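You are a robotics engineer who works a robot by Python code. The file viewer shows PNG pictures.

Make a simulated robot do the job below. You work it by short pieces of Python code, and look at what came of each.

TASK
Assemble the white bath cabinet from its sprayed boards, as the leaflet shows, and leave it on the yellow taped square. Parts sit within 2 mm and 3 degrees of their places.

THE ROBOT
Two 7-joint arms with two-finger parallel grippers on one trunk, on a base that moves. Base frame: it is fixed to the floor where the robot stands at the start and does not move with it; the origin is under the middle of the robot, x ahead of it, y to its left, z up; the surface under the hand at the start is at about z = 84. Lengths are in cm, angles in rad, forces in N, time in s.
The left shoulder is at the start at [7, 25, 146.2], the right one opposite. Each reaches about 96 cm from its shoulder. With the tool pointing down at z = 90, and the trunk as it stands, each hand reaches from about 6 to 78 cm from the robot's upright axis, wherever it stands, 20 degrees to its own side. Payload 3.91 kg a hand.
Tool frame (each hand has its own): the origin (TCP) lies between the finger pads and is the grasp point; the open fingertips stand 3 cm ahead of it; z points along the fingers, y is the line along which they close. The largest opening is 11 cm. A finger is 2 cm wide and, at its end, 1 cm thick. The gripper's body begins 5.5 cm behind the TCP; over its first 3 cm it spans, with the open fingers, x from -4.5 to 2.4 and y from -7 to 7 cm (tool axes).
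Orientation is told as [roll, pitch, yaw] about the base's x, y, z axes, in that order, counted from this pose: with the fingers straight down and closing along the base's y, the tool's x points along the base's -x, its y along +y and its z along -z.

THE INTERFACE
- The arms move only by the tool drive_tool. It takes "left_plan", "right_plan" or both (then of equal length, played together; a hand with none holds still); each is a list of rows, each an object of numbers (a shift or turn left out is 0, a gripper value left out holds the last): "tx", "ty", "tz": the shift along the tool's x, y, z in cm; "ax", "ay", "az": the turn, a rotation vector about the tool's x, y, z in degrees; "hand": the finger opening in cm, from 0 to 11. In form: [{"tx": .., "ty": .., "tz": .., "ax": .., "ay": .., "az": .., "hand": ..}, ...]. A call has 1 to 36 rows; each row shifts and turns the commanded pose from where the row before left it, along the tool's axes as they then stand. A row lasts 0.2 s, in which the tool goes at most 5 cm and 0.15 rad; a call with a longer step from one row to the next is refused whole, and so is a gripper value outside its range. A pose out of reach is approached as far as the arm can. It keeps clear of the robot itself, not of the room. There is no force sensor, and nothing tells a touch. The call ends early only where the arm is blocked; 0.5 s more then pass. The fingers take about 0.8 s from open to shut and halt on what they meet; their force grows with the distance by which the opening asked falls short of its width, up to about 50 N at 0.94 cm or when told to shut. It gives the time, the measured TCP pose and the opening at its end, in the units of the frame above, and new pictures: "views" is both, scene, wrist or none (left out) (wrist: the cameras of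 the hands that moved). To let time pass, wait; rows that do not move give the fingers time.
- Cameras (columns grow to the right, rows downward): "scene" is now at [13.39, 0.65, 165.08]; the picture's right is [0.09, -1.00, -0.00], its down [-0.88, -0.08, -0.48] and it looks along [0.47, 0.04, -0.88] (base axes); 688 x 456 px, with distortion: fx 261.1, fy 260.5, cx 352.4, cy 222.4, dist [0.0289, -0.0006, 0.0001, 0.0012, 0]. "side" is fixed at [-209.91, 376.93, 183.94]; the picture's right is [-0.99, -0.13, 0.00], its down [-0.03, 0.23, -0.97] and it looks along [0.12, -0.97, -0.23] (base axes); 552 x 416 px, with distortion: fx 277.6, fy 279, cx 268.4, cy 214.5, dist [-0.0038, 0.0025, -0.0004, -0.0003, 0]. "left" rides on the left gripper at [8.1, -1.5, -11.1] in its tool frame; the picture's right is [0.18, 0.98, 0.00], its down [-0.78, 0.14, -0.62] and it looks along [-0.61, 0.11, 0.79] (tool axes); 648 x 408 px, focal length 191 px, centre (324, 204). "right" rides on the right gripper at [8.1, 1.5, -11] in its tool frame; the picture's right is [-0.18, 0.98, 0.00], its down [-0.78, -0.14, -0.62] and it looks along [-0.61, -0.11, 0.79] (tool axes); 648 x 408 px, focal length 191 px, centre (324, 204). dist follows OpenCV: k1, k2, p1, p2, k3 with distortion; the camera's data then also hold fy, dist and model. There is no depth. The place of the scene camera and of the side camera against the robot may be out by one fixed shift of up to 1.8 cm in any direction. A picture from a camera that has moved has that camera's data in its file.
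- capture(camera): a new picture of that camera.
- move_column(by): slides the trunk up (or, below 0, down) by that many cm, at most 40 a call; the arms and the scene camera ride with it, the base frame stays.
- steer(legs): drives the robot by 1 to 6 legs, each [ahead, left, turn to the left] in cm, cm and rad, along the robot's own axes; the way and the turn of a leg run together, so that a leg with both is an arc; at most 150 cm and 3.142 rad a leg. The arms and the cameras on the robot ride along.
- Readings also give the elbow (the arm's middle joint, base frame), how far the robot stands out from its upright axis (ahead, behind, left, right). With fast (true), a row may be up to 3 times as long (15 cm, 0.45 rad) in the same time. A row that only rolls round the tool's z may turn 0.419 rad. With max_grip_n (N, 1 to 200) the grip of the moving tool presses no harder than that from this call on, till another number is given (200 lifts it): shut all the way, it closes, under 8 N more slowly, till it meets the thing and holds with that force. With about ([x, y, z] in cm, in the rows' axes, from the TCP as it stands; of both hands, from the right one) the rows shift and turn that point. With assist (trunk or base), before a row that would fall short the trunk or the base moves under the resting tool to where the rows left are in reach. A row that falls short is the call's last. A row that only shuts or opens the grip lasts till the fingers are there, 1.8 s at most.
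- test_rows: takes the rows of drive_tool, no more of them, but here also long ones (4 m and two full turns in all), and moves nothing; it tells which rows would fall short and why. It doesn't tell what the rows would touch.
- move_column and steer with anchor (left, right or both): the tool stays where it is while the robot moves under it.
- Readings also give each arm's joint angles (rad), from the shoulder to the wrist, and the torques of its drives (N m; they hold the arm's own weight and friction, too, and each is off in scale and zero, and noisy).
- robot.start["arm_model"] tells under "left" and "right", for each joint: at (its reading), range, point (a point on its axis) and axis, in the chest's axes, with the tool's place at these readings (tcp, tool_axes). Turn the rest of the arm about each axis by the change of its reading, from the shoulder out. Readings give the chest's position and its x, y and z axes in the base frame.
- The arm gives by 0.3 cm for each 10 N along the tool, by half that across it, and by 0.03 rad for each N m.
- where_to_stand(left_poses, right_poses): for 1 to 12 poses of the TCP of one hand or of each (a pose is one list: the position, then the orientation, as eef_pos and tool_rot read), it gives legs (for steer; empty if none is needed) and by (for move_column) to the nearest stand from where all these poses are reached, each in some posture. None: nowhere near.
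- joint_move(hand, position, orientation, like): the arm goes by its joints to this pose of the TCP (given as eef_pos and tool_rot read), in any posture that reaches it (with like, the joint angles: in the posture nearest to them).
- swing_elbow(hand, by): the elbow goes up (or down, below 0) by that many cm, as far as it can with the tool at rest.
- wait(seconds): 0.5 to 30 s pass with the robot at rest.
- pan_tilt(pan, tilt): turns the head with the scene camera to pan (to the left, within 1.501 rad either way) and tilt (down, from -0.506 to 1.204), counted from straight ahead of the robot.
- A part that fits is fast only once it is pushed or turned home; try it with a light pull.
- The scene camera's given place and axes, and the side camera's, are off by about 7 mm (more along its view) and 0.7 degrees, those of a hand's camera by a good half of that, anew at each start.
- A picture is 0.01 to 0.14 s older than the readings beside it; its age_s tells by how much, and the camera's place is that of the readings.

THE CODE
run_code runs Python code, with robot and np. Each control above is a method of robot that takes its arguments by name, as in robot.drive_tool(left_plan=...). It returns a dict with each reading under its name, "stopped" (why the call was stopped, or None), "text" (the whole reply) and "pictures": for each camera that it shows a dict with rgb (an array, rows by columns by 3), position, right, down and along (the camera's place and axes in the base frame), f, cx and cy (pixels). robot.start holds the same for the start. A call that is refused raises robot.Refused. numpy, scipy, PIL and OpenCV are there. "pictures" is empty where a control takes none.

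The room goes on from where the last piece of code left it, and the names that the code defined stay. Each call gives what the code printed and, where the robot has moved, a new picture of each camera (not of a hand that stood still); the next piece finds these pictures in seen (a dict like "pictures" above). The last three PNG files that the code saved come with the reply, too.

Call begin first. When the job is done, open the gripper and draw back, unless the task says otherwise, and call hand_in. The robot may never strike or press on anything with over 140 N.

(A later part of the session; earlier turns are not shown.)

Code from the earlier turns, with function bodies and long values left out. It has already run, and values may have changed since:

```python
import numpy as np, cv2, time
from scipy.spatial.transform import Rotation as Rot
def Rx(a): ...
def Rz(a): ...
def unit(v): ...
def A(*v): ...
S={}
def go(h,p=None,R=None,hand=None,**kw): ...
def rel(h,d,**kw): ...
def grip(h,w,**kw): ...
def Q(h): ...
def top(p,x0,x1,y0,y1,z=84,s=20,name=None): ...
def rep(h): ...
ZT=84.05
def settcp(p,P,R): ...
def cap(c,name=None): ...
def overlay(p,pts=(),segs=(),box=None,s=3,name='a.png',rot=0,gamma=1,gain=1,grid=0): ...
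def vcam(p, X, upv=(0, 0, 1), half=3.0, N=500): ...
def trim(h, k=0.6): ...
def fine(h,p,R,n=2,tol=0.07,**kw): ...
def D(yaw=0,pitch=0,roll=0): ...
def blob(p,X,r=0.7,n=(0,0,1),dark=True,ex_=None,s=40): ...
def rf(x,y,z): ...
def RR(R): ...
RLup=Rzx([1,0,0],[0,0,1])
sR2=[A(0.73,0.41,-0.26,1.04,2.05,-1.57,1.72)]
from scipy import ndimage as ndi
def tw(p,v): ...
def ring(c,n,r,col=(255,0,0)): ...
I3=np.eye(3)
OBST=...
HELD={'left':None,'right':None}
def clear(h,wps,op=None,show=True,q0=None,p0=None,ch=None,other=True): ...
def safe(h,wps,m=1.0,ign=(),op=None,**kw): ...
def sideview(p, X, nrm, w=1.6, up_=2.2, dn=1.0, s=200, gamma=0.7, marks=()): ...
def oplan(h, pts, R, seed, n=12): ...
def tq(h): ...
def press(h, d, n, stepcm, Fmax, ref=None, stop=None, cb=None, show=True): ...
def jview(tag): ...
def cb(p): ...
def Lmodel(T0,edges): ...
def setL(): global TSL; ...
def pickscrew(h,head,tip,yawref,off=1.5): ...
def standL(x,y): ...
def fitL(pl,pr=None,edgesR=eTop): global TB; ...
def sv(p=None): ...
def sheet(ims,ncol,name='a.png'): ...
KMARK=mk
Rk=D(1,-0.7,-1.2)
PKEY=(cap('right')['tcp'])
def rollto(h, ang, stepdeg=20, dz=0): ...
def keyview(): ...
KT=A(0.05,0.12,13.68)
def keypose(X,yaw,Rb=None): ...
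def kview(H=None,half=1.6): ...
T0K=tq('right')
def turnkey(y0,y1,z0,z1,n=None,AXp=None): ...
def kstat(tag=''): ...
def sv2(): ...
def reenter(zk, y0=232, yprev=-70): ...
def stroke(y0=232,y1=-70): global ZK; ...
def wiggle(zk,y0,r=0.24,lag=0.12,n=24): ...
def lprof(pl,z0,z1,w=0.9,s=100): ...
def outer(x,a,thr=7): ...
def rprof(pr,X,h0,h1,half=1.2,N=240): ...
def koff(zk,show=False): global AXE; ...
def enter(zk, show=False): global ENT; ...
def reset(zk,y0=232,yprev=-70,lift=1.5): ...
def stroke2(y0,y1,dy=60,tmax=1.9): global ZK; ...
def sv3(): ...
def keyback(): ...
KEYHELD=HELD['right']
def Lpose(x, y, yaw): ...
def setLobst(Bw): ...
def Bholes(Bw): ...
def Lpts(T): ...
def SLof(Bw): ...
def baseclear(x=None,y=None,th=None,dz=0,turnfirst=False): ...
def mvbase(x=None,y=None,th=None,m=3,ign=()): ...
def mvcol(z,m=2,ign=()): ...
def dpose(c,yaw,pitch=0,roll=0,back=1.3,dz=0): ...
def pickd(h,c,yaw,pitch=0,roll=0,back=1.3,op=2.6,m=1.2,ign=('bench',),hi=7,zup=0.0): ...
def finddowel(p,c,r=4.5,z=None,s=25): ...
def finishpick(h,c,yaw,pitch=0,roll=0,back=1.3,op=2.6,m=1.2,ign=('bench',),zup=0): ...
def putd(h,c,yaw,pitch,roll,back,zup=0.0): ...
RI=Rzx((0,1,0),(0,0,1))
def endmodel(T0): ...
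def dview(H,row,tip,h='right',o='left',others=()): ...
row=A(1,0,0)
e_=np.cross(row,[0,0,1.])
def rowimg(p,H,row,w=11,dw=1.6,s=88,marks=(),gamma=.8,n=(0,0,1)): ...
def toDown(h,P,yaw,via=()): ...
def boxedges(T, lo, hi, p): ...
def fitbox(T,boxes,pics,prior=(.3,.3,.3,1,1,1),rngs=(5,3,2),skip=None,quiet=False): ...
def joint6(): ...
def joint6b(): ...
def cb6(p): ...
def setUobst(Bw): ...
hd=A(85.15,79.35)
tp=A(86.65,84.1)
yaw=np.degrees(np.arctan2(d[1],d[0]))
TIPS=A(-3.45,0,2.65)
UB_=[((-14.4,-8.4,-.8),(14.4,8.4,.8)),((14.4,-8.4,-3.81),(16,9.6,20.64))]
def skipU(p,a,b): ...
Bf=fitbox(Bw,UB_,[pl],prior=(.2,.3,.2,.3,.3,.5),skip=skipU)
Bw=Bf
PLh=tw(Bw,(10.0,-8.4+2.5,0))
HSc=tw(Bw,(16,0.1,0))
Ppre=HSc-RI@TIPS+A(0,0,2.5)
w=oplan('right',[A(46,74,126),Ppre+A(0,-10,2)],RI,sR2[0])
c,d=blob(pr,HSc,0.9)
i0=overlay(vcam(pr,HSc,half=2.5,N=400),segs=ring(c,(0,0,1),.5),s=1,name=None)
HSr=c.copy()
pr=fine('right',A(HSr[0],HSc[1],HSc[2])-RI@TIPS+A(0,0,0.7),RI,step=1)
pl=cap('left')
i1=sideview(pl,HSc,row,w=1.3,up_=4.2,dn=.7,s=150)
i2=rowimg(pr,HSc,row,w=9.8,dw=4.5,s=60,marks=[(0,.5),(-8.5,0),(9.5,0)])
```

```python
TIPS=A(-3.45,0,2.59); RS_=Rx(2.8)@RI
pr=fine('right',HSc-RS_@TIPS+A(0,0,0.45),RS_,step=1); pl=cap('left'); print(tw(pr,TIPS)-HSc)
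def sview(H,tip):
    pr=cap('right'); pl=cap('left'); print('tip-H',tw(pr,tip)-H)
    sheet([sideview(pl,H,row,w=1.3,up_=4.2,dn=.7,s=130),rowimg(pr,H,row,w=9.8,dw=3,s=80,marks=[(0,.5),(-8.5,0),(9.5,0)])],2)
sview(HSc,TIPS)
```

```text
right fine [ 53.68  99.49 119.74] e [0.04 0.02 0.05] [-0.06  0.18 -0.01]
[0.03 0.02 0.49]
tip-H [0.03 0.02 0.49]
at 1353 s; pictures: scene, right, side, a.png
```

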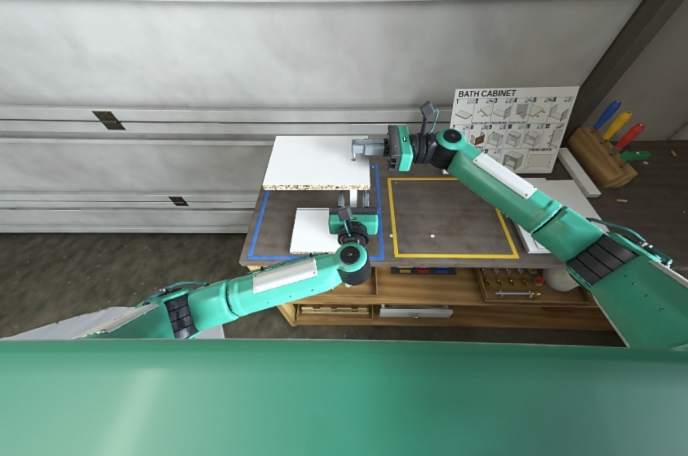

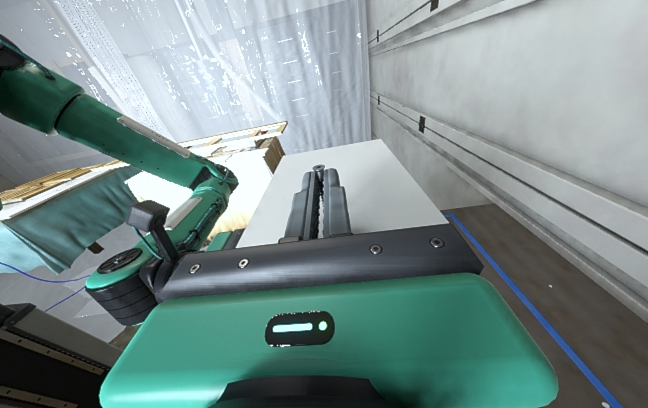

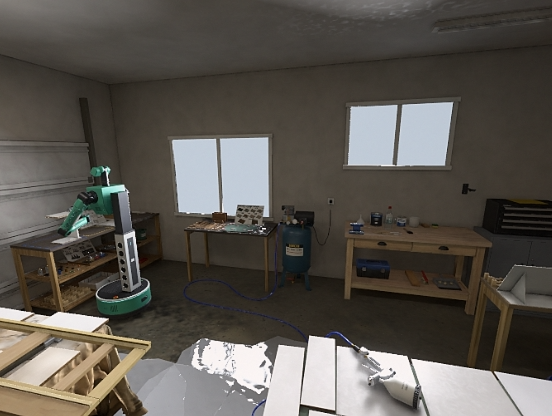

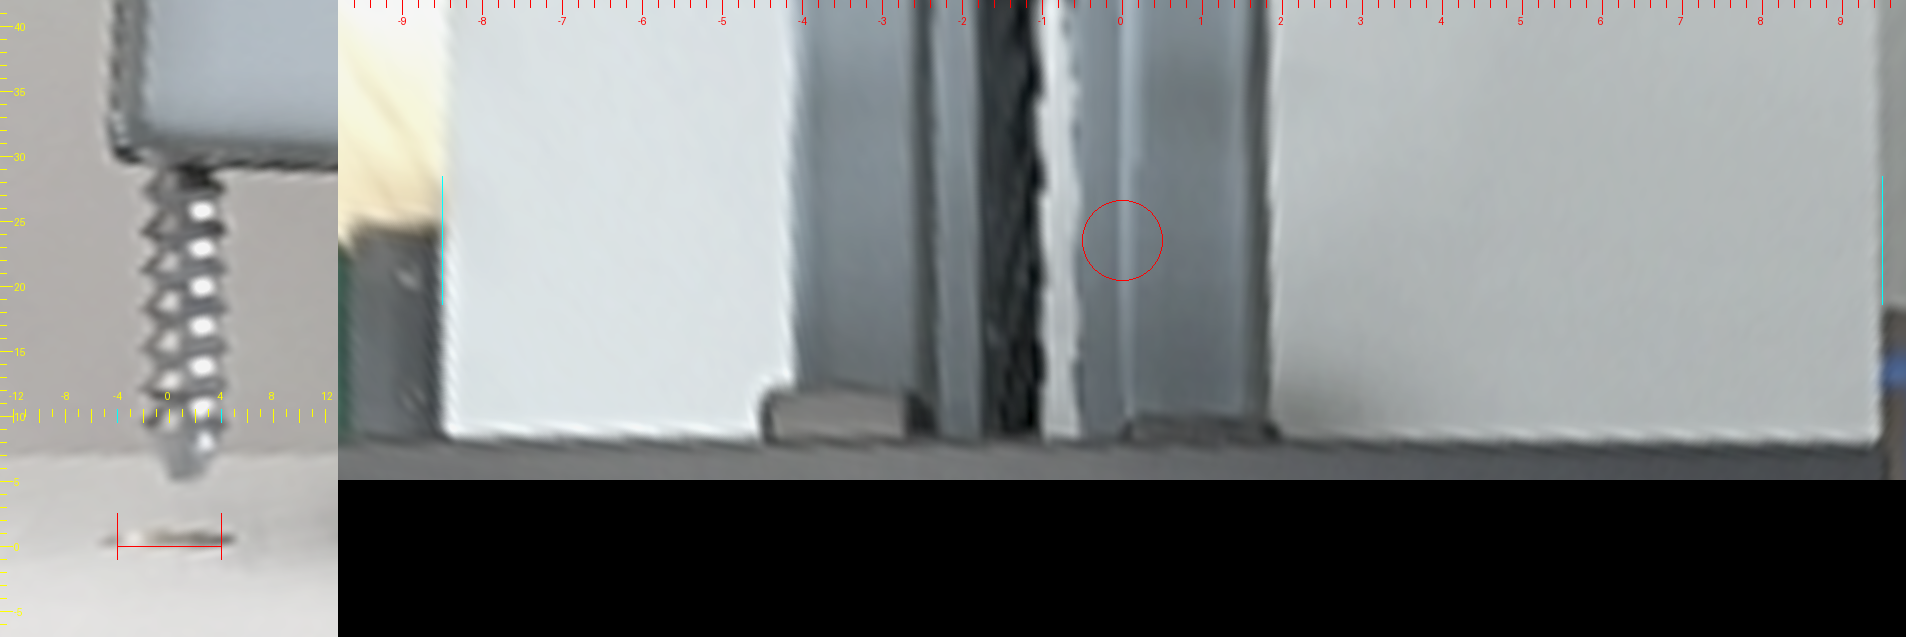

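```python
rel('right',(-0.02,0.12,0),quiet=True)
log=press('right',(0,0,-1),11,0.28,6.5,stop=2.5)
sview(HSc,TIPS)
```

```text
press (travel,lag,N) [(0.42, -0.14, 0), (0.64, -0.08, 0), (0.98, -0.14, 0), (1.1, 0.02, 3), (1.5, -0.1, 0), (1.81, -0.13, 0), (2.1, -0.14, 0), (2.47, -0.23, 0), (2.44, 0.08, 7)]
tip-H [-0.05  0.22 -1.78]
at 1361 s; pictures: scene, right, left, side, a.png
```

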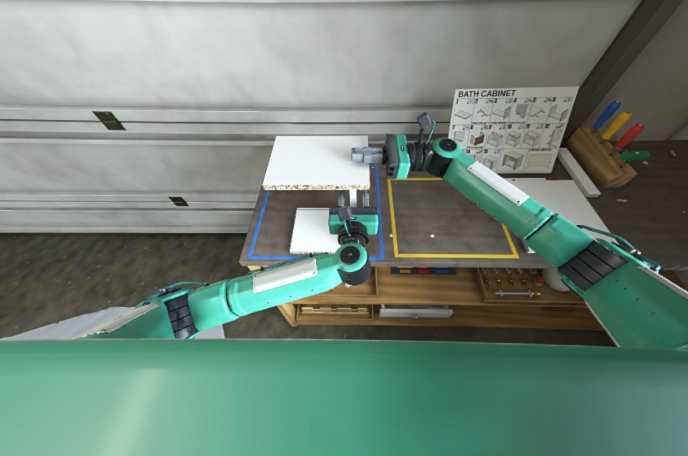

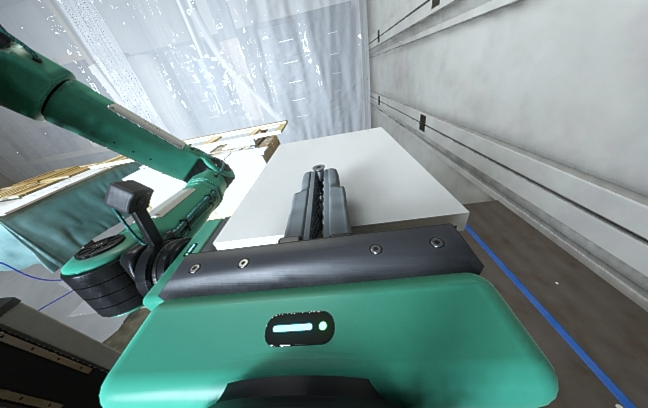

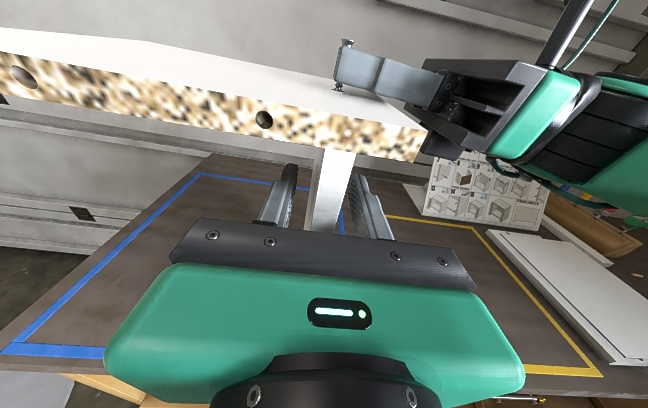

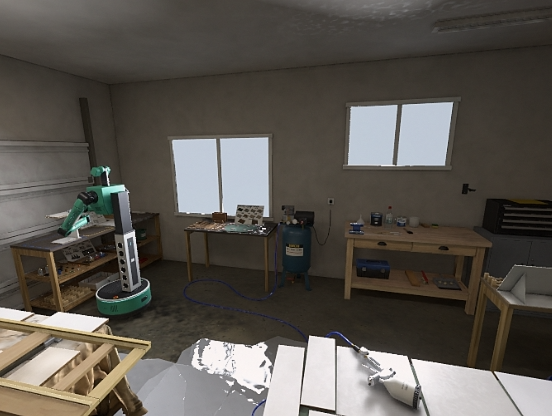

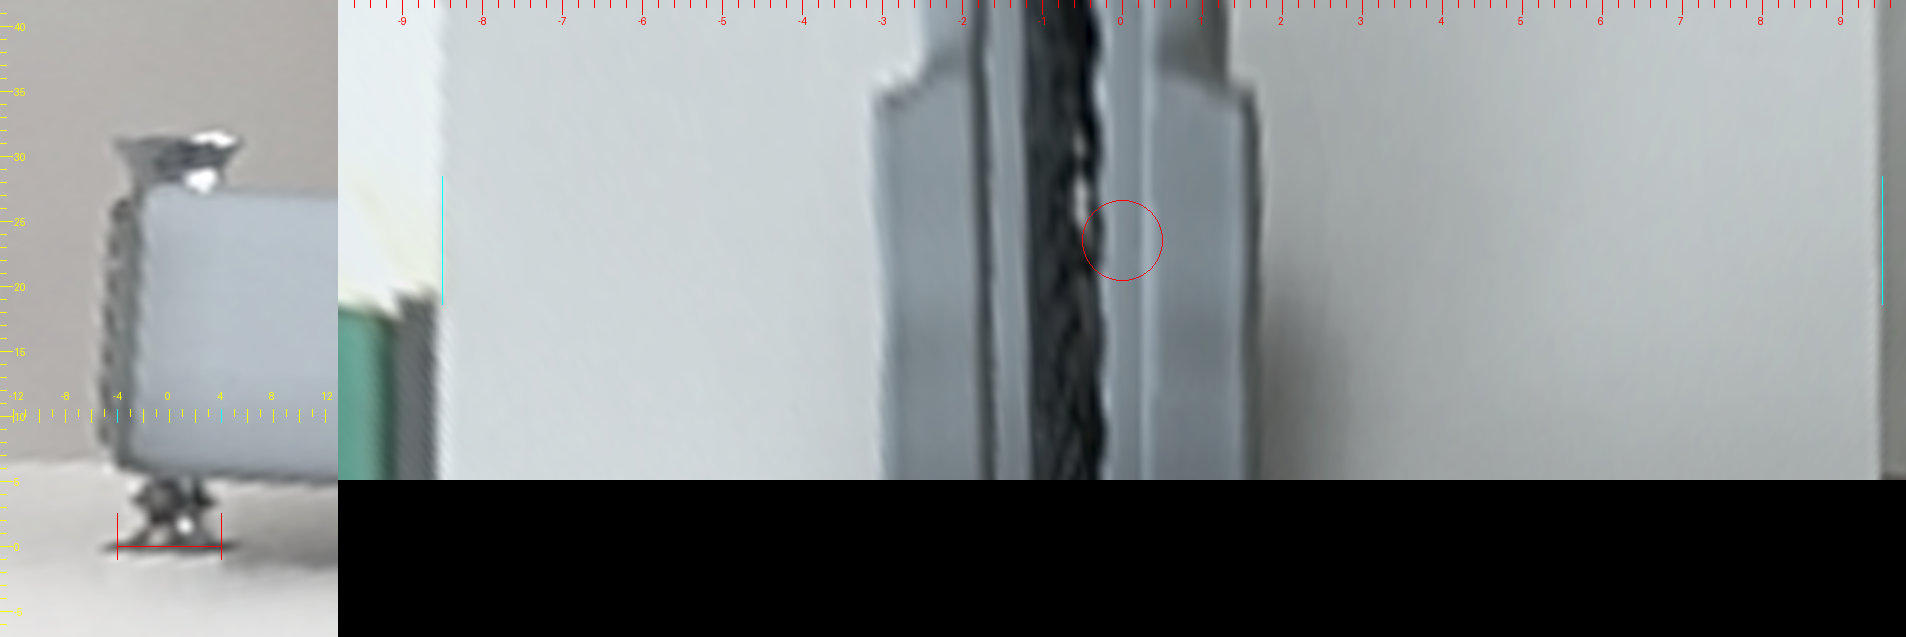

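```python
rel('right',(0,0,0.12),quiet=True); grip('right',1.0); grip('right',3.0); rel('right',(0,-7,0.5),step=1.5,quiet=True); trim('right')
i1=sideview(cap('left'),HSc,row,w=1.3,up_=4.2,dn=.7,s=130)
OBST['scr']=(HSc,I3,A(-.6,-.6,0),A(.6,.6,3.3))
rel('left',(-9,0,0),step=2,quiet=True)
def parkleft(via=()):
    cz=S['chest position'][2]
    safe('left',list(via)+[(rf(40,22,cz-27),RR(Rz(-10)@RLup)),(rf(27,35,cz-35),RR(Rz(-20)@RLup))],m=1.5,quiet=True)
parkleft()
toDown('right',A(44,64,116),0,via=[A(50,80,124)]); grip('right',9.5)
mvbase(-9,55,0); mvcol(133); mvbase(6,55,0)
safe('right',[(A(66,10,112),Rk),(PKEY[0]+A(-1,0,9),Rk)],m=1.5,quiet=True); trim('right'); p=cap('right')
c,d=blob(p,KMARK,0.9,dark=False); print(c,d,c-KMARK)
sheet([i1,overlay(vcam(p,KMARK,half=5,N=640),pts=[KMARK,c],s=1,name=None)],2)
```

```text
right opening 1.06
right opening 3.05
right opening 9.52
baseW [-8.78 55.26  0.08]
chest z 133.23
baseW [ 6.15 54.75 -0.15]
[77.41  6.33 97.58] 0.8942894324751769 [-0.11  0.06  0.  ]
at 1383 s; pictures: scene, right, left, side, a.png
```

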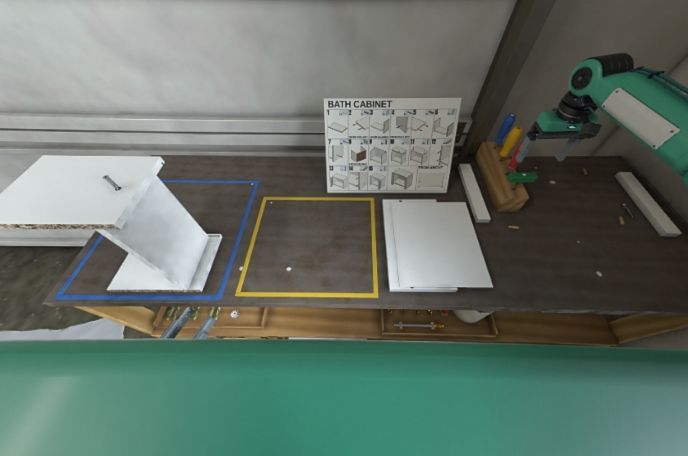

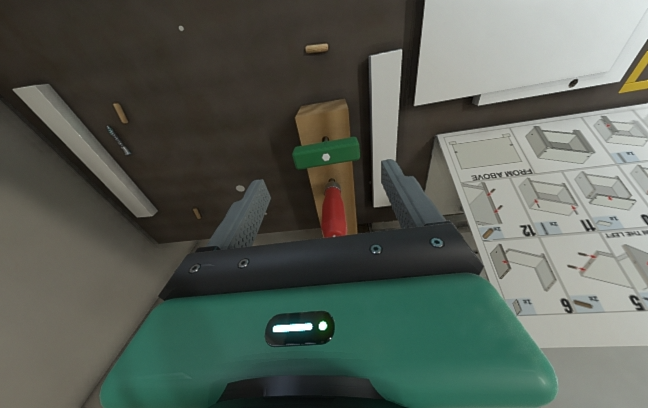

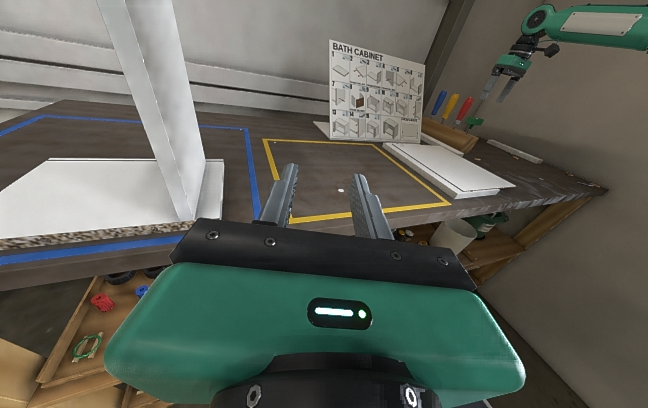

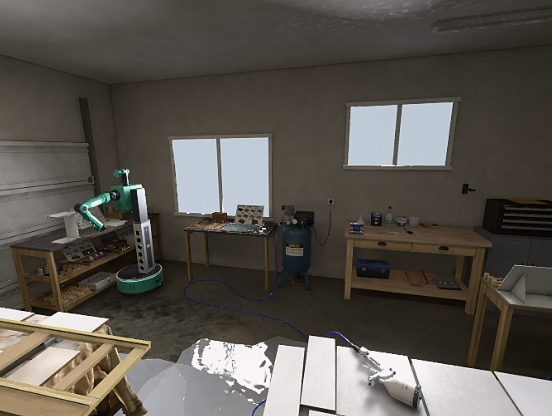

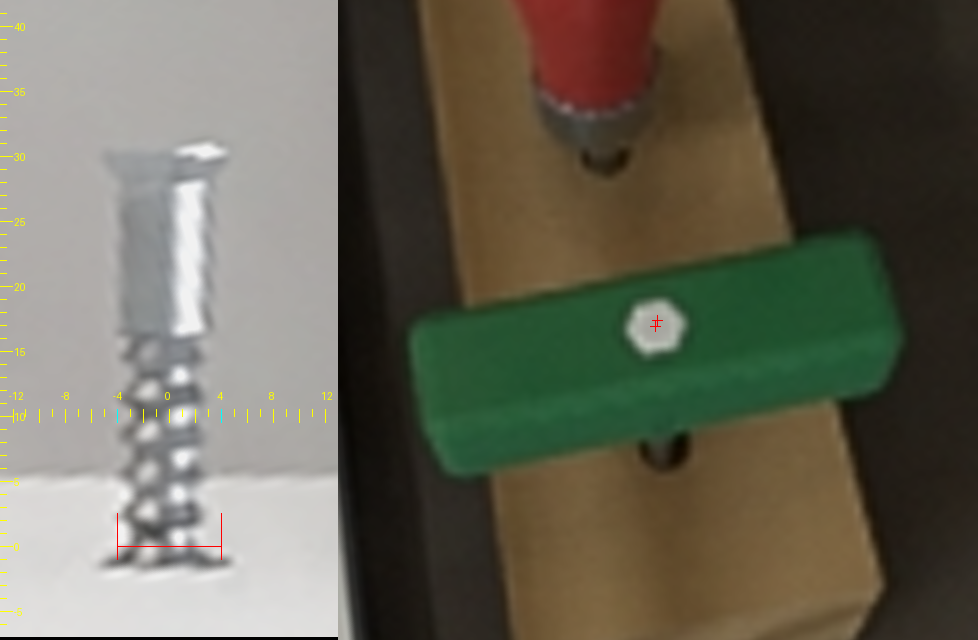

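```python
def keymeas(p):
    c,d=blob(p,KMARK,0.9,dark=False); r=5; s=30; a=top(p,c[0]-r,c[0]+r,c[1]-r,c[1]+r,KMARK[2]-0.1,s).astype(float)
    m=(a[...,1]>1.35*a[...,0])&(a[...,1]>35); m=ndi.binary_fill_holes(m); lab,n=ndi.label(m); m=lab==lab[r*s,r*s]
    ys=[];xs=[]
    for i in range(int(1.9*s),int(8.1*s)):
        jj=np.nonzero(m[:,i])[0]
        if len(jj): ys.append(c[1]+r-(i+.5)/s); xs.append(c[0]+r-(jj.min())/s)
    k=np.polyfit(ys,xs,1)[0]; return c,-np.degrees(np.arctan(k))
def getkey():
    global PKEY2
    p=cap('right'); c,yaw=keymeas(p); print('key',c,yaw); assert abs(yaw)<12 and np.linalg.norm(c-KMARK)<0.6
    R=D(yaw,-0.9,-1.2); P=c+A(-0.02,0.0,0.62)
    fine('right',P+A(0,0,4.2),R,hand=9.5,n=1); go('right',P,R,step=1.2,quiet=True); grip('right',0); p=cap('right'); PKEY2=p['tcp']
    assert 7.3<S['right_opening']<7.7
    go('right',P-2*R[:,2],R,step=0.7,quiet=True); go('right',P-10*R[:,2],R,step=1.5,quiet=True)
    del OBST['key']; HELD['right']=KEYHELD; return cap('right')
p=getkey()
overlay(p,pts=[tw(p,KT)],box=(260,110,390,230),s=7)
```

```text
key [77.41  6.33 97.58] 1.9000712567471183
right fine [ 77.27   6.39 102.38] e [-0.13  0.06 -0.02] [ 0.04 -0.15  0.08]
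right opening 7.5
at 1390 s; pictures: scene, right, left, side, a.png
```

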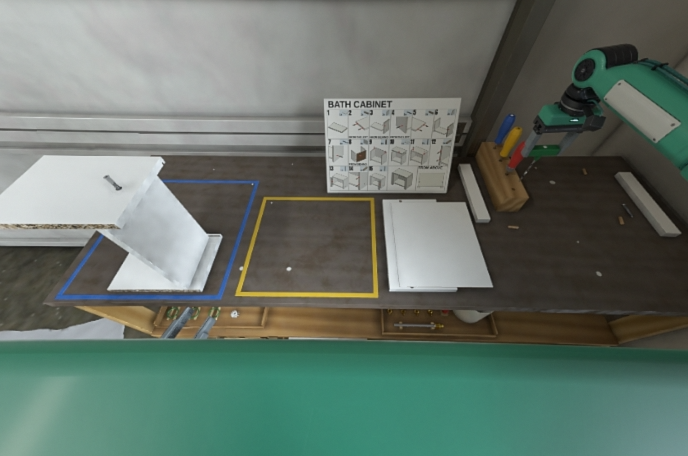

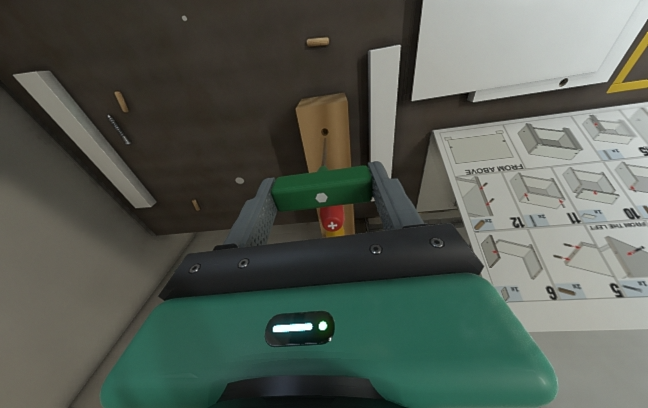

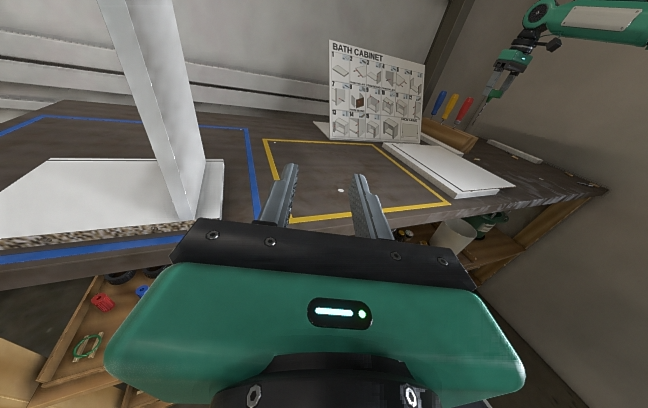

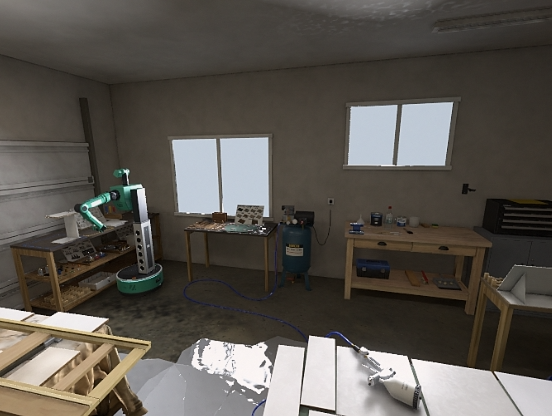

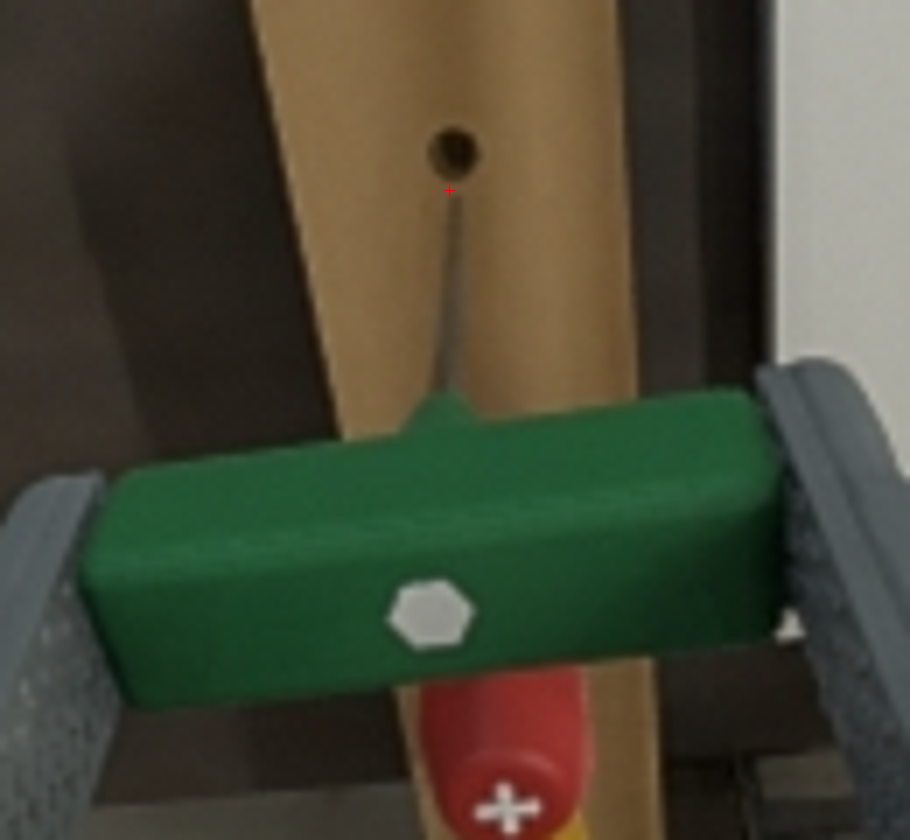

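```python
safe('right',[(A(68,10,114),Rk),(A(56,22,118),D(40))],m=1.5,quiet=True)
mvbase(-6,55,0); mvcol(149.5); mvbase(-6,100,0)
safe('left',[(A(30,118,112),Rz(-10)@RLup),(PLh+A(-9,0,0),RLup)],m=1.5,quiet=True); trim('left')
pl=fine('left',PLh+A(-6.5,0,0),RLup,n=1)
Bf=fitbox(Bw,UB_,[pl],prior=(.2,.3,.2,.3,.3,.5),skip=skipU); Bw=Bf; setUobst(Bw); PLh=tw(Bw,(9.5,-8.4+2.5,0))
go('left',PLh,RLup,step=1.5,quiet=True); grip('left',0); pl=cap('left'); rep('left')
Bf=fitbox(Bw,UB_,[pl],prior=(.2,.3,.2,.3,.3,.5),skip=skipU); Bw=Bf; P_,R_=pl['tcp']; TB=(R_.T@(Bw[0]-P_),R_.T@Bw[1])
PLREF=pl['tcp']; HSc=tw(Bw,(16,0.1,0)); HSR=HSc.copy(); OBST['scr']=(HSc,I3,A(-.6,-.6,0),A(.6,.6,3.3)); print(HSc)
Pk,_=keypose(HSc+2.2*e_+A(0,0,2.0),60)
safe('right',[(A(52,85,140),D(60)),(Pk+A(0,0,4),D(60))],m=2,quiet=True); trim('right'); fine('right',Pk,D(60),step=1.5,n=1); rep('right')
KC=[];ims=[]
def keyview():
    pl=cap('left'); settcp(pl,*PLREF); pr=cap('right'); tip=tw(pr,KT); KC.append((pl,pr))
    print('j7 %.2f'%Q('right')[6],'tip e,row,z',np.round([(tip-HSc)@e_,(tip-HSc)@row,tip[2]-HSc[2]],3))
    return sideview(pl,tip,row,w=.8,up_=1.5,dn=.3,s=200)
ims.append(keyview())
for a in(90,-180,-90):
    rollto('right',a); ims.append(keyview())
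sheet(ims,5)
```

```text
baseW [-5.89 54.41  0.48]
chest z 149.25
baseW [-5.69 99.95 -0.15]
left fine [ 41.12 102.21 109.92] e [-0.03  0.04 -0.  ] [-0.26 -0.26  0.19]
fit [-0.099, 0.019, 0.095, -0.109, -0.029, -0.066] n 309 med 0.06
left opening 1.59
left pos [ 47.63 102.27 109.36] err [ 0.08  0.07 -0.15] aerr [-0.11 -0.19  0.17] open 1.59 q [ 0.37  0.34 -1.29  1.72  1.99  1.25  1.65] elb [ 16. 137. 114.]
fit [-0.152, 0.149, -0.085, -0.021, 0.098, -0.257] n 209 med 0.06
[ 53.4  102.42 115.94]
right fine [ 53.43 100.22 131.61] e [-0.1   0.02 -0.01] [ 0.48 -0.13  0.3 ]
right pos [ 53.34 100.24 131.64] err [-0.19  0.03  0.02] aerr [ 0.48 -0.08  0.3 ] open 7.5 q [ 1.51  0.29 -1.45  1.57  1.51 -1.66  0.21] elb [ 40.  65. 147.]
j7 0.21 tip e,row,z [ 2.07 -0.07  1.99]
j7 1.77 tip e,row,z [1.95 0.17 2.  ]
j7 -1.36 tip e,row,z [2.19 0.13 2.03]
j7 -2.93 tip e,row,z [2.11 0.2  1.98]
at 1417 s; pictures: scene, right, left, side, a.png
```

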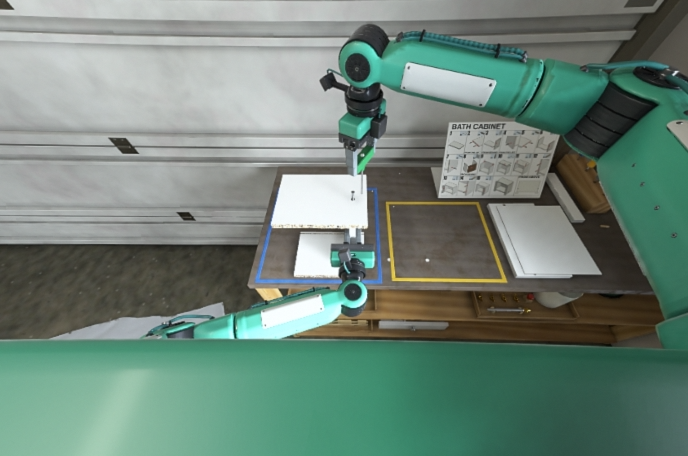

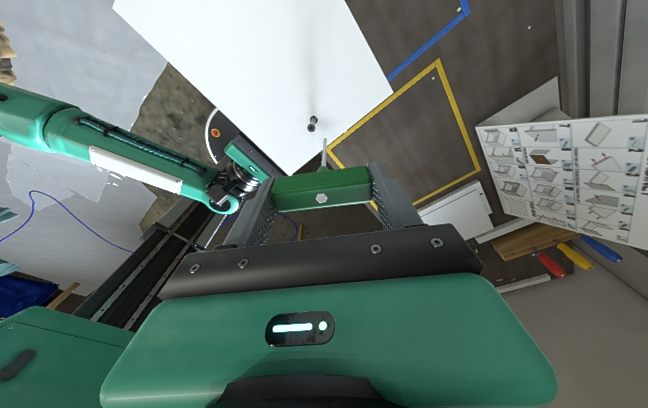

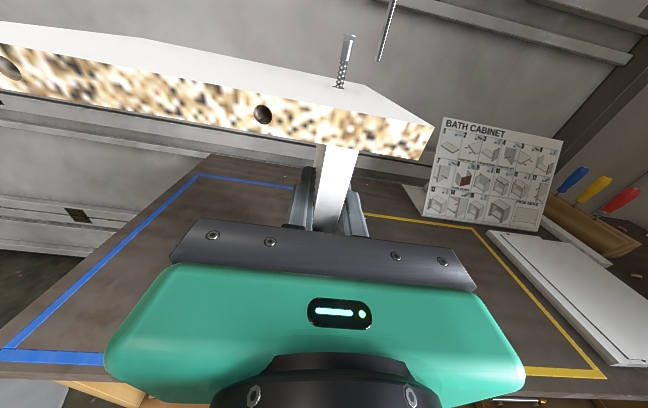

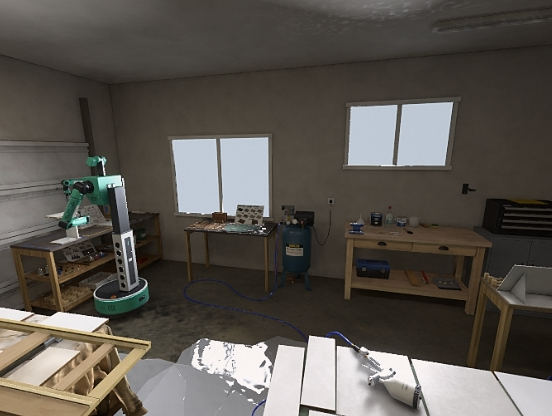

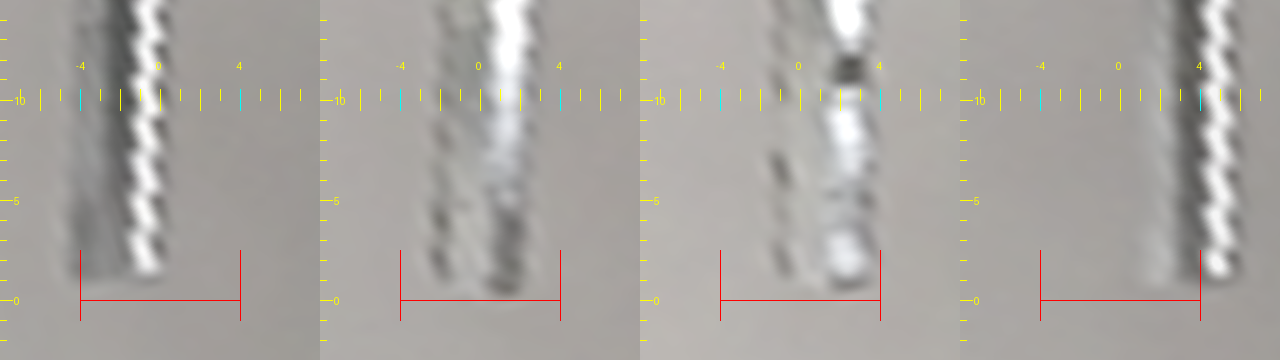

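```python
KT=A(-0.16,0.31,13.6); KAX=unit(KT-A(-0.03,0.02,0.6))
def keypose(X,yaw):
    R=D(yaw)@Rot.from_rotvec(np.cross(KAX,[0,0,1])).as_matrix(); return np.array(X,float)-R@KT,R
Y0=228; Y1=-73
AX=HSc.copy(); ZK=HSc[2]+3.15-0.27
rel('right',(0,0,2.6),quiet=True)
fine('right',*keypose(A(AX[0],AX[1],ZK+0.9),Y0),step=1,n=1); go('right',*keypose(A(AX[0],AX[1],ZK+0.62),Y0),quiet=True)
try: koff(ZK,True)
except Exception as ex: print(ex)
pl=cap('left'); settcp(pl,*PLREF); pr=cap('right')
import matplotlib; 
```

```text
right fine [ 53.35 102.26 133.32] e [-0.07 -0.19 -0.01] [ 0.16  0.16 -0.14]
  key 0.200(w0.45) screw 0.065(w0.64) | key -0.016(w0.44) head 0.007(w0.86) -> off [-0.16 -0.14] tipz 0.34
Traceback (most recent call last):
  File "code182", line 11, in <module>
    import matplotlib;
    ^^^^^^^^^^^^^^^^^
ModuleNotFoundError: No module named 'matplotlib'
at 1420 s; pictures: scene, right, side
```

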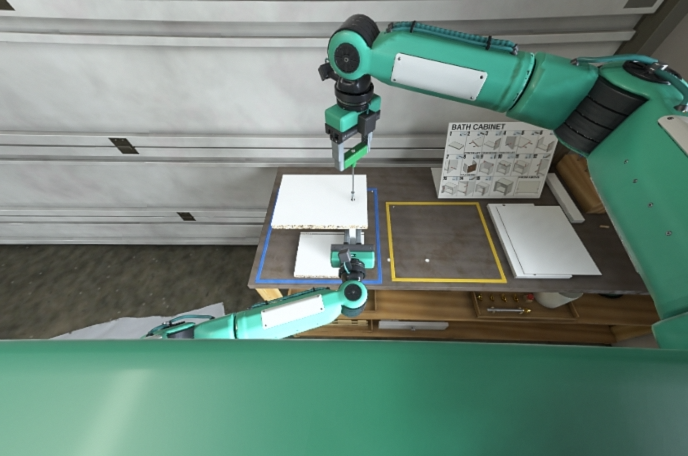

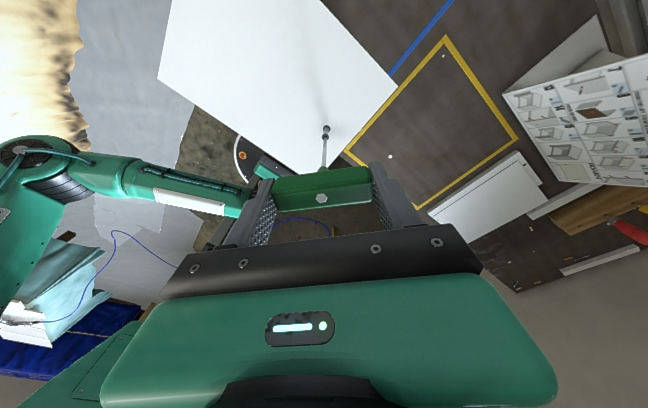

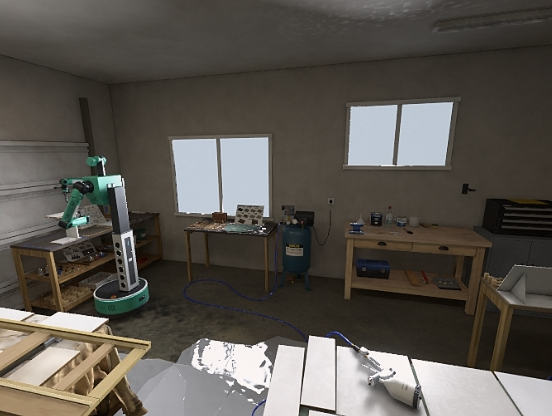

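```python
d,gz=koff(ZK,True); ims=list(koff.ims); rel('right',-0.8*d+A(0,0,-0.12),quiet=True); d,gz=koff(ZK,True); ims+=koff.ims
sheet([i.resize((468,468)) for i in ims],4)
```

```text
key 0.200(w0.45) screw 0.065(w0.64) | key -0.016(w0.44) head 0.006(w0.87) -> off [-0.16 -0.14] tipz 0.34
  key 0.070(w0.43) screw 0.065(w0.64) | key 0.081(w0.46) head 0.039(w0.89) -> off [-0.08 -0.01] tipz 0.16
at 1420 s; pictures: scene, side, a.png
```

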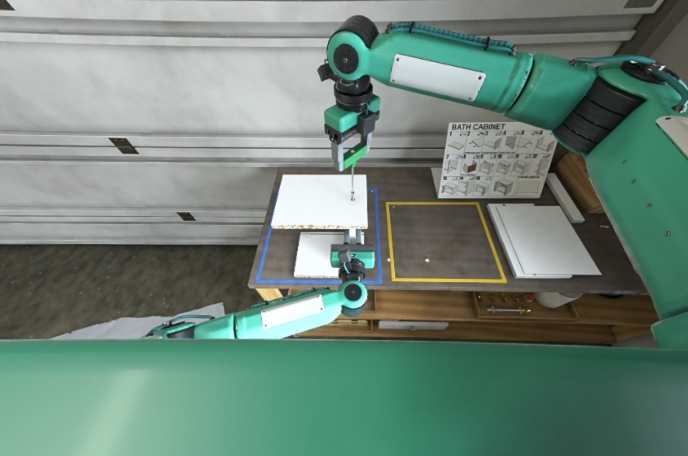

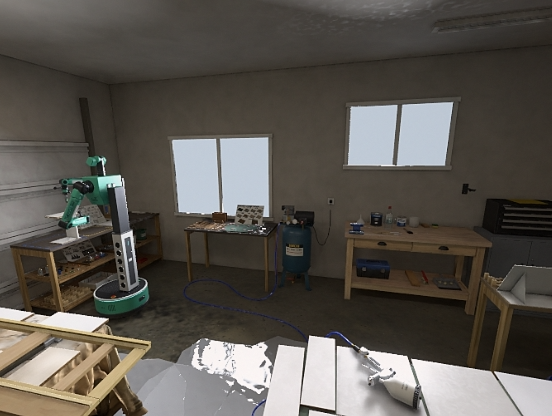

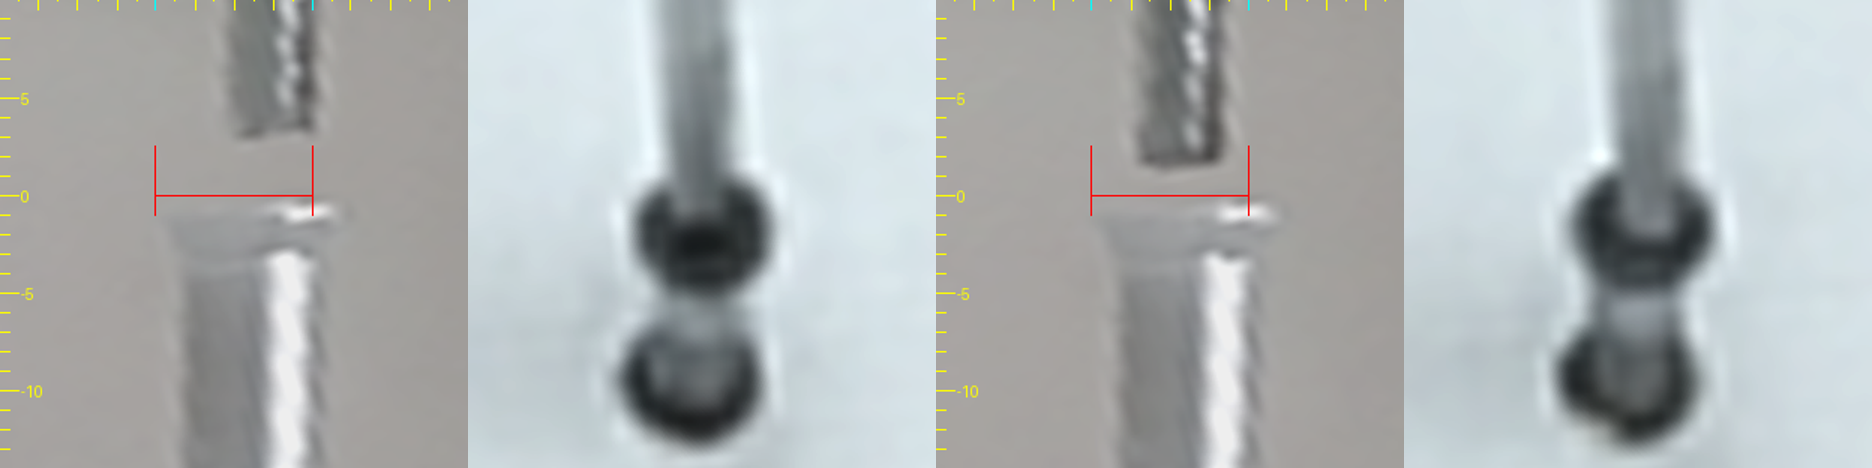

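```python
import io,contextlib
ZK-=0.06
def quietly(f,*a,**k):
    b=io.StringIO()
    try:
        with contextlib.redirect_stdout(b): r=f(*a,**k)
    except Exception: print(b.getvalue()[-1500:]); raise
    quietly.txt=b.getvalue(); return r
def svs(w=1.0,up_=3.8,s=100):
    pl=cap('left'); settcp(pl,*PLREF); return sideview(pl,HSR,row,w=w,up_=up_,dn=.4,s=s)
def cycles(n,first=False,hmin=0.42):
    global T0K
    ims=[]
    for k in range(n):
        if ZK+0.27-HSc[2]<hmin: break
        if not(first and k==0): quietly(reset,ZK,Y0,Y1)
        T0K=tq('right')
        ok=quietly(enter,ZK); L_=quietly.txt.strip().split('\n'); print(len(L_),L_[-2][-32:],'|',L_[-1][:48])
        if not ok: print(quietly.txt); break
        d=quietly(stroke,Y0,Y1); print('   ',quietly.txt.strip(),'sank %.2f'%d); ims.append(svs())
        if tq('right')[6]-T0K[6]>1.45 or d<0.08: print('check'); break
    if ims: sheet(ims,min(len(ims),9))
cycles(4,True)
```

```text
15 87) -> off [0.   0.03] tipz 0.11 | in  tip e,row,z [-0.04  0.07  2.92] lag 0.52 aer
    end tip e,row,z [-0.02  0.08  2.59] lag 0.44 aerr [ 0.2  -0.44  0.37] t7 0.20 F [ -3.  -1. -16.] j7 2.53 sank 0.23
5 ) -> off [-0.13 -0.01] tipz 0.12 | in  tip e,row,z [-0.01  0.16  2.59] lag 0.42 aer
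    end tip e,row,z [-0.    0.21  2.27] lag 0.35 aerr [ 0.14 -0.45  0.54] t7 0.26 F [ -2.  -1. -13.] j7 2.52 sank 0.32
3 ) -> off [ 0.01 -0.03] tipz 0.16 | in  tip e,row,z [0.04 0.2  2.32] lag 0.47 aerr [
    end tip e,row,z [-0.09  0.21  2.12] lag 0.52 aerr [ 0.58 -0.14  0.6 ] t7 0.39 F [ -5.  -4. -10.] j7 2.51 sank 0.15
4 89) -> off [0.01 0.01] tipz 0.11 | in  tip e,row,z [0.02 0.28 2.11] lag 0.41 aerr [
    end tip e,row,z [-0.01  0.21  1.87] lag 0.42 aerr [-0.53 -0.42  0.89] t7 0.36 F [ -4.   1. -11.] j7 2.52 sank 0.25
at 1487 s; pictures: scene, right, side, a.png
```

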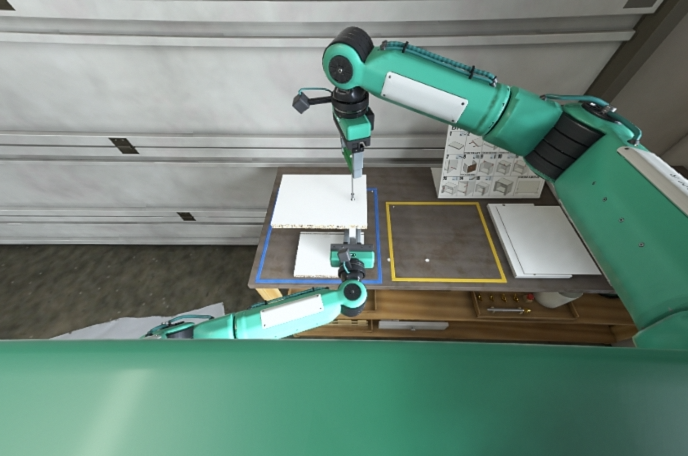

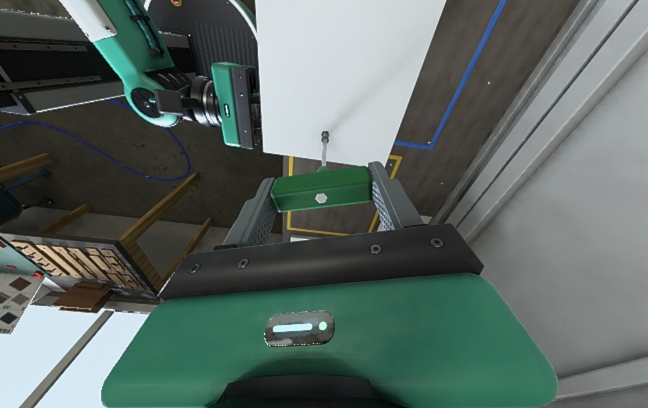

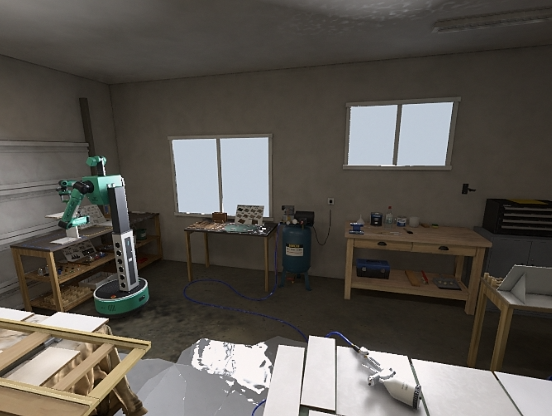

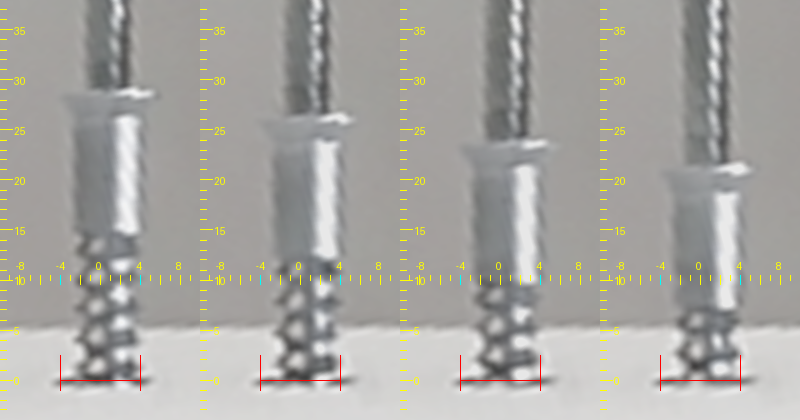

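```python
AX=HSc+0.2*row-0.01*e_
cycles(7,hmin=0.5)
```

```text
5 ) -> off [-0.01  0.05] tipz 0.17 | in  tip e,row,z [0.02 0.27 1.85] lag 0.40 aerr [
    end tip e,row,z [-0.    0.22  1.6 ] lag 0.40 aerr [0.17 0.04 1.35] t7 0.55 F [ -0.  -1. -11.] j7 2.50 sank 0.27
5 ) -> off [ 0.01 -0.04] tipz 0.01 | in  tip e,row,z [0.07 0.31 1.62] lag 0.44 aerr [
    end tip e,row,z [-0.05  0.26  1.32] lag 0.39 aerr [ 0.26 -0.06  1.58] t7 0.58 F [ -2.  -1. -11.] j7 2.49 sank 0.28
2 ) -> off [-0.02 -0.02] tipz 0.21 | in  tip e,row,z [0.06 0.31 1.33] lag 0.44 aerr [
    end tip e,row,z [-0.15  0.19  1.06] lag 0.42 aerr [0.15 0.27 1.53] t7 0.62 F [ -0.   1. -12.] j7 2.49 sank 0.25
5 ) -> off [-0.01 -0.01] tipz 0.08 | in  tip e,row,z [0.08 0.33 1.06] lag 0.42 aerr [
    end tip e,row,z [-0.04  0.23  0.79] lag 0.40 aerr [-0.03 -0.27  1.98] t7 0.74 F [ -1.  -1. -13.] j7 2.49 sank 0.27
5 91) -> off [0.01 0.04] tipz 0.08 | in  tip e,row,z [0.02 0.23 0.9 ] lag 0.53 aerr [
    end tip e,row,z [0.05 0.34 0.6 ] lag 0.48 aerr [-0.07 -0.34  1.98] t7 0.80 F [ -4.  -2. -13.] j7 2.48 sank 0.19
5 ) -> off [-0.02 -0.01] tipz 0.03 | in  tip e,row,z [0.07 0.26 0.57] lag 0.39 aerr [
    end tip e,row,z [-0.1   0.29  0.26] lag 0.34 aerr [-0.2  -0.69  1.92] t7 0.93 F [-2. -0. -9.] j7 2.49 sank 0.34
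5 ) -> off [ 0.05 -0.06] tipz 0.19 | in  tip e,row,z [0.04 0.29 0.3 ] lag 0.46 aerr [
    end tip e,row,z [-0.08  0.28  0.07] lag 0.48 aerr [0.22 0.05 2.1 ] t7 1.02 F [ -2.  -1. -16.] j7 2.48 sank 0.19
at 1604 s; pictures: scene, right, left, side, a.png
```

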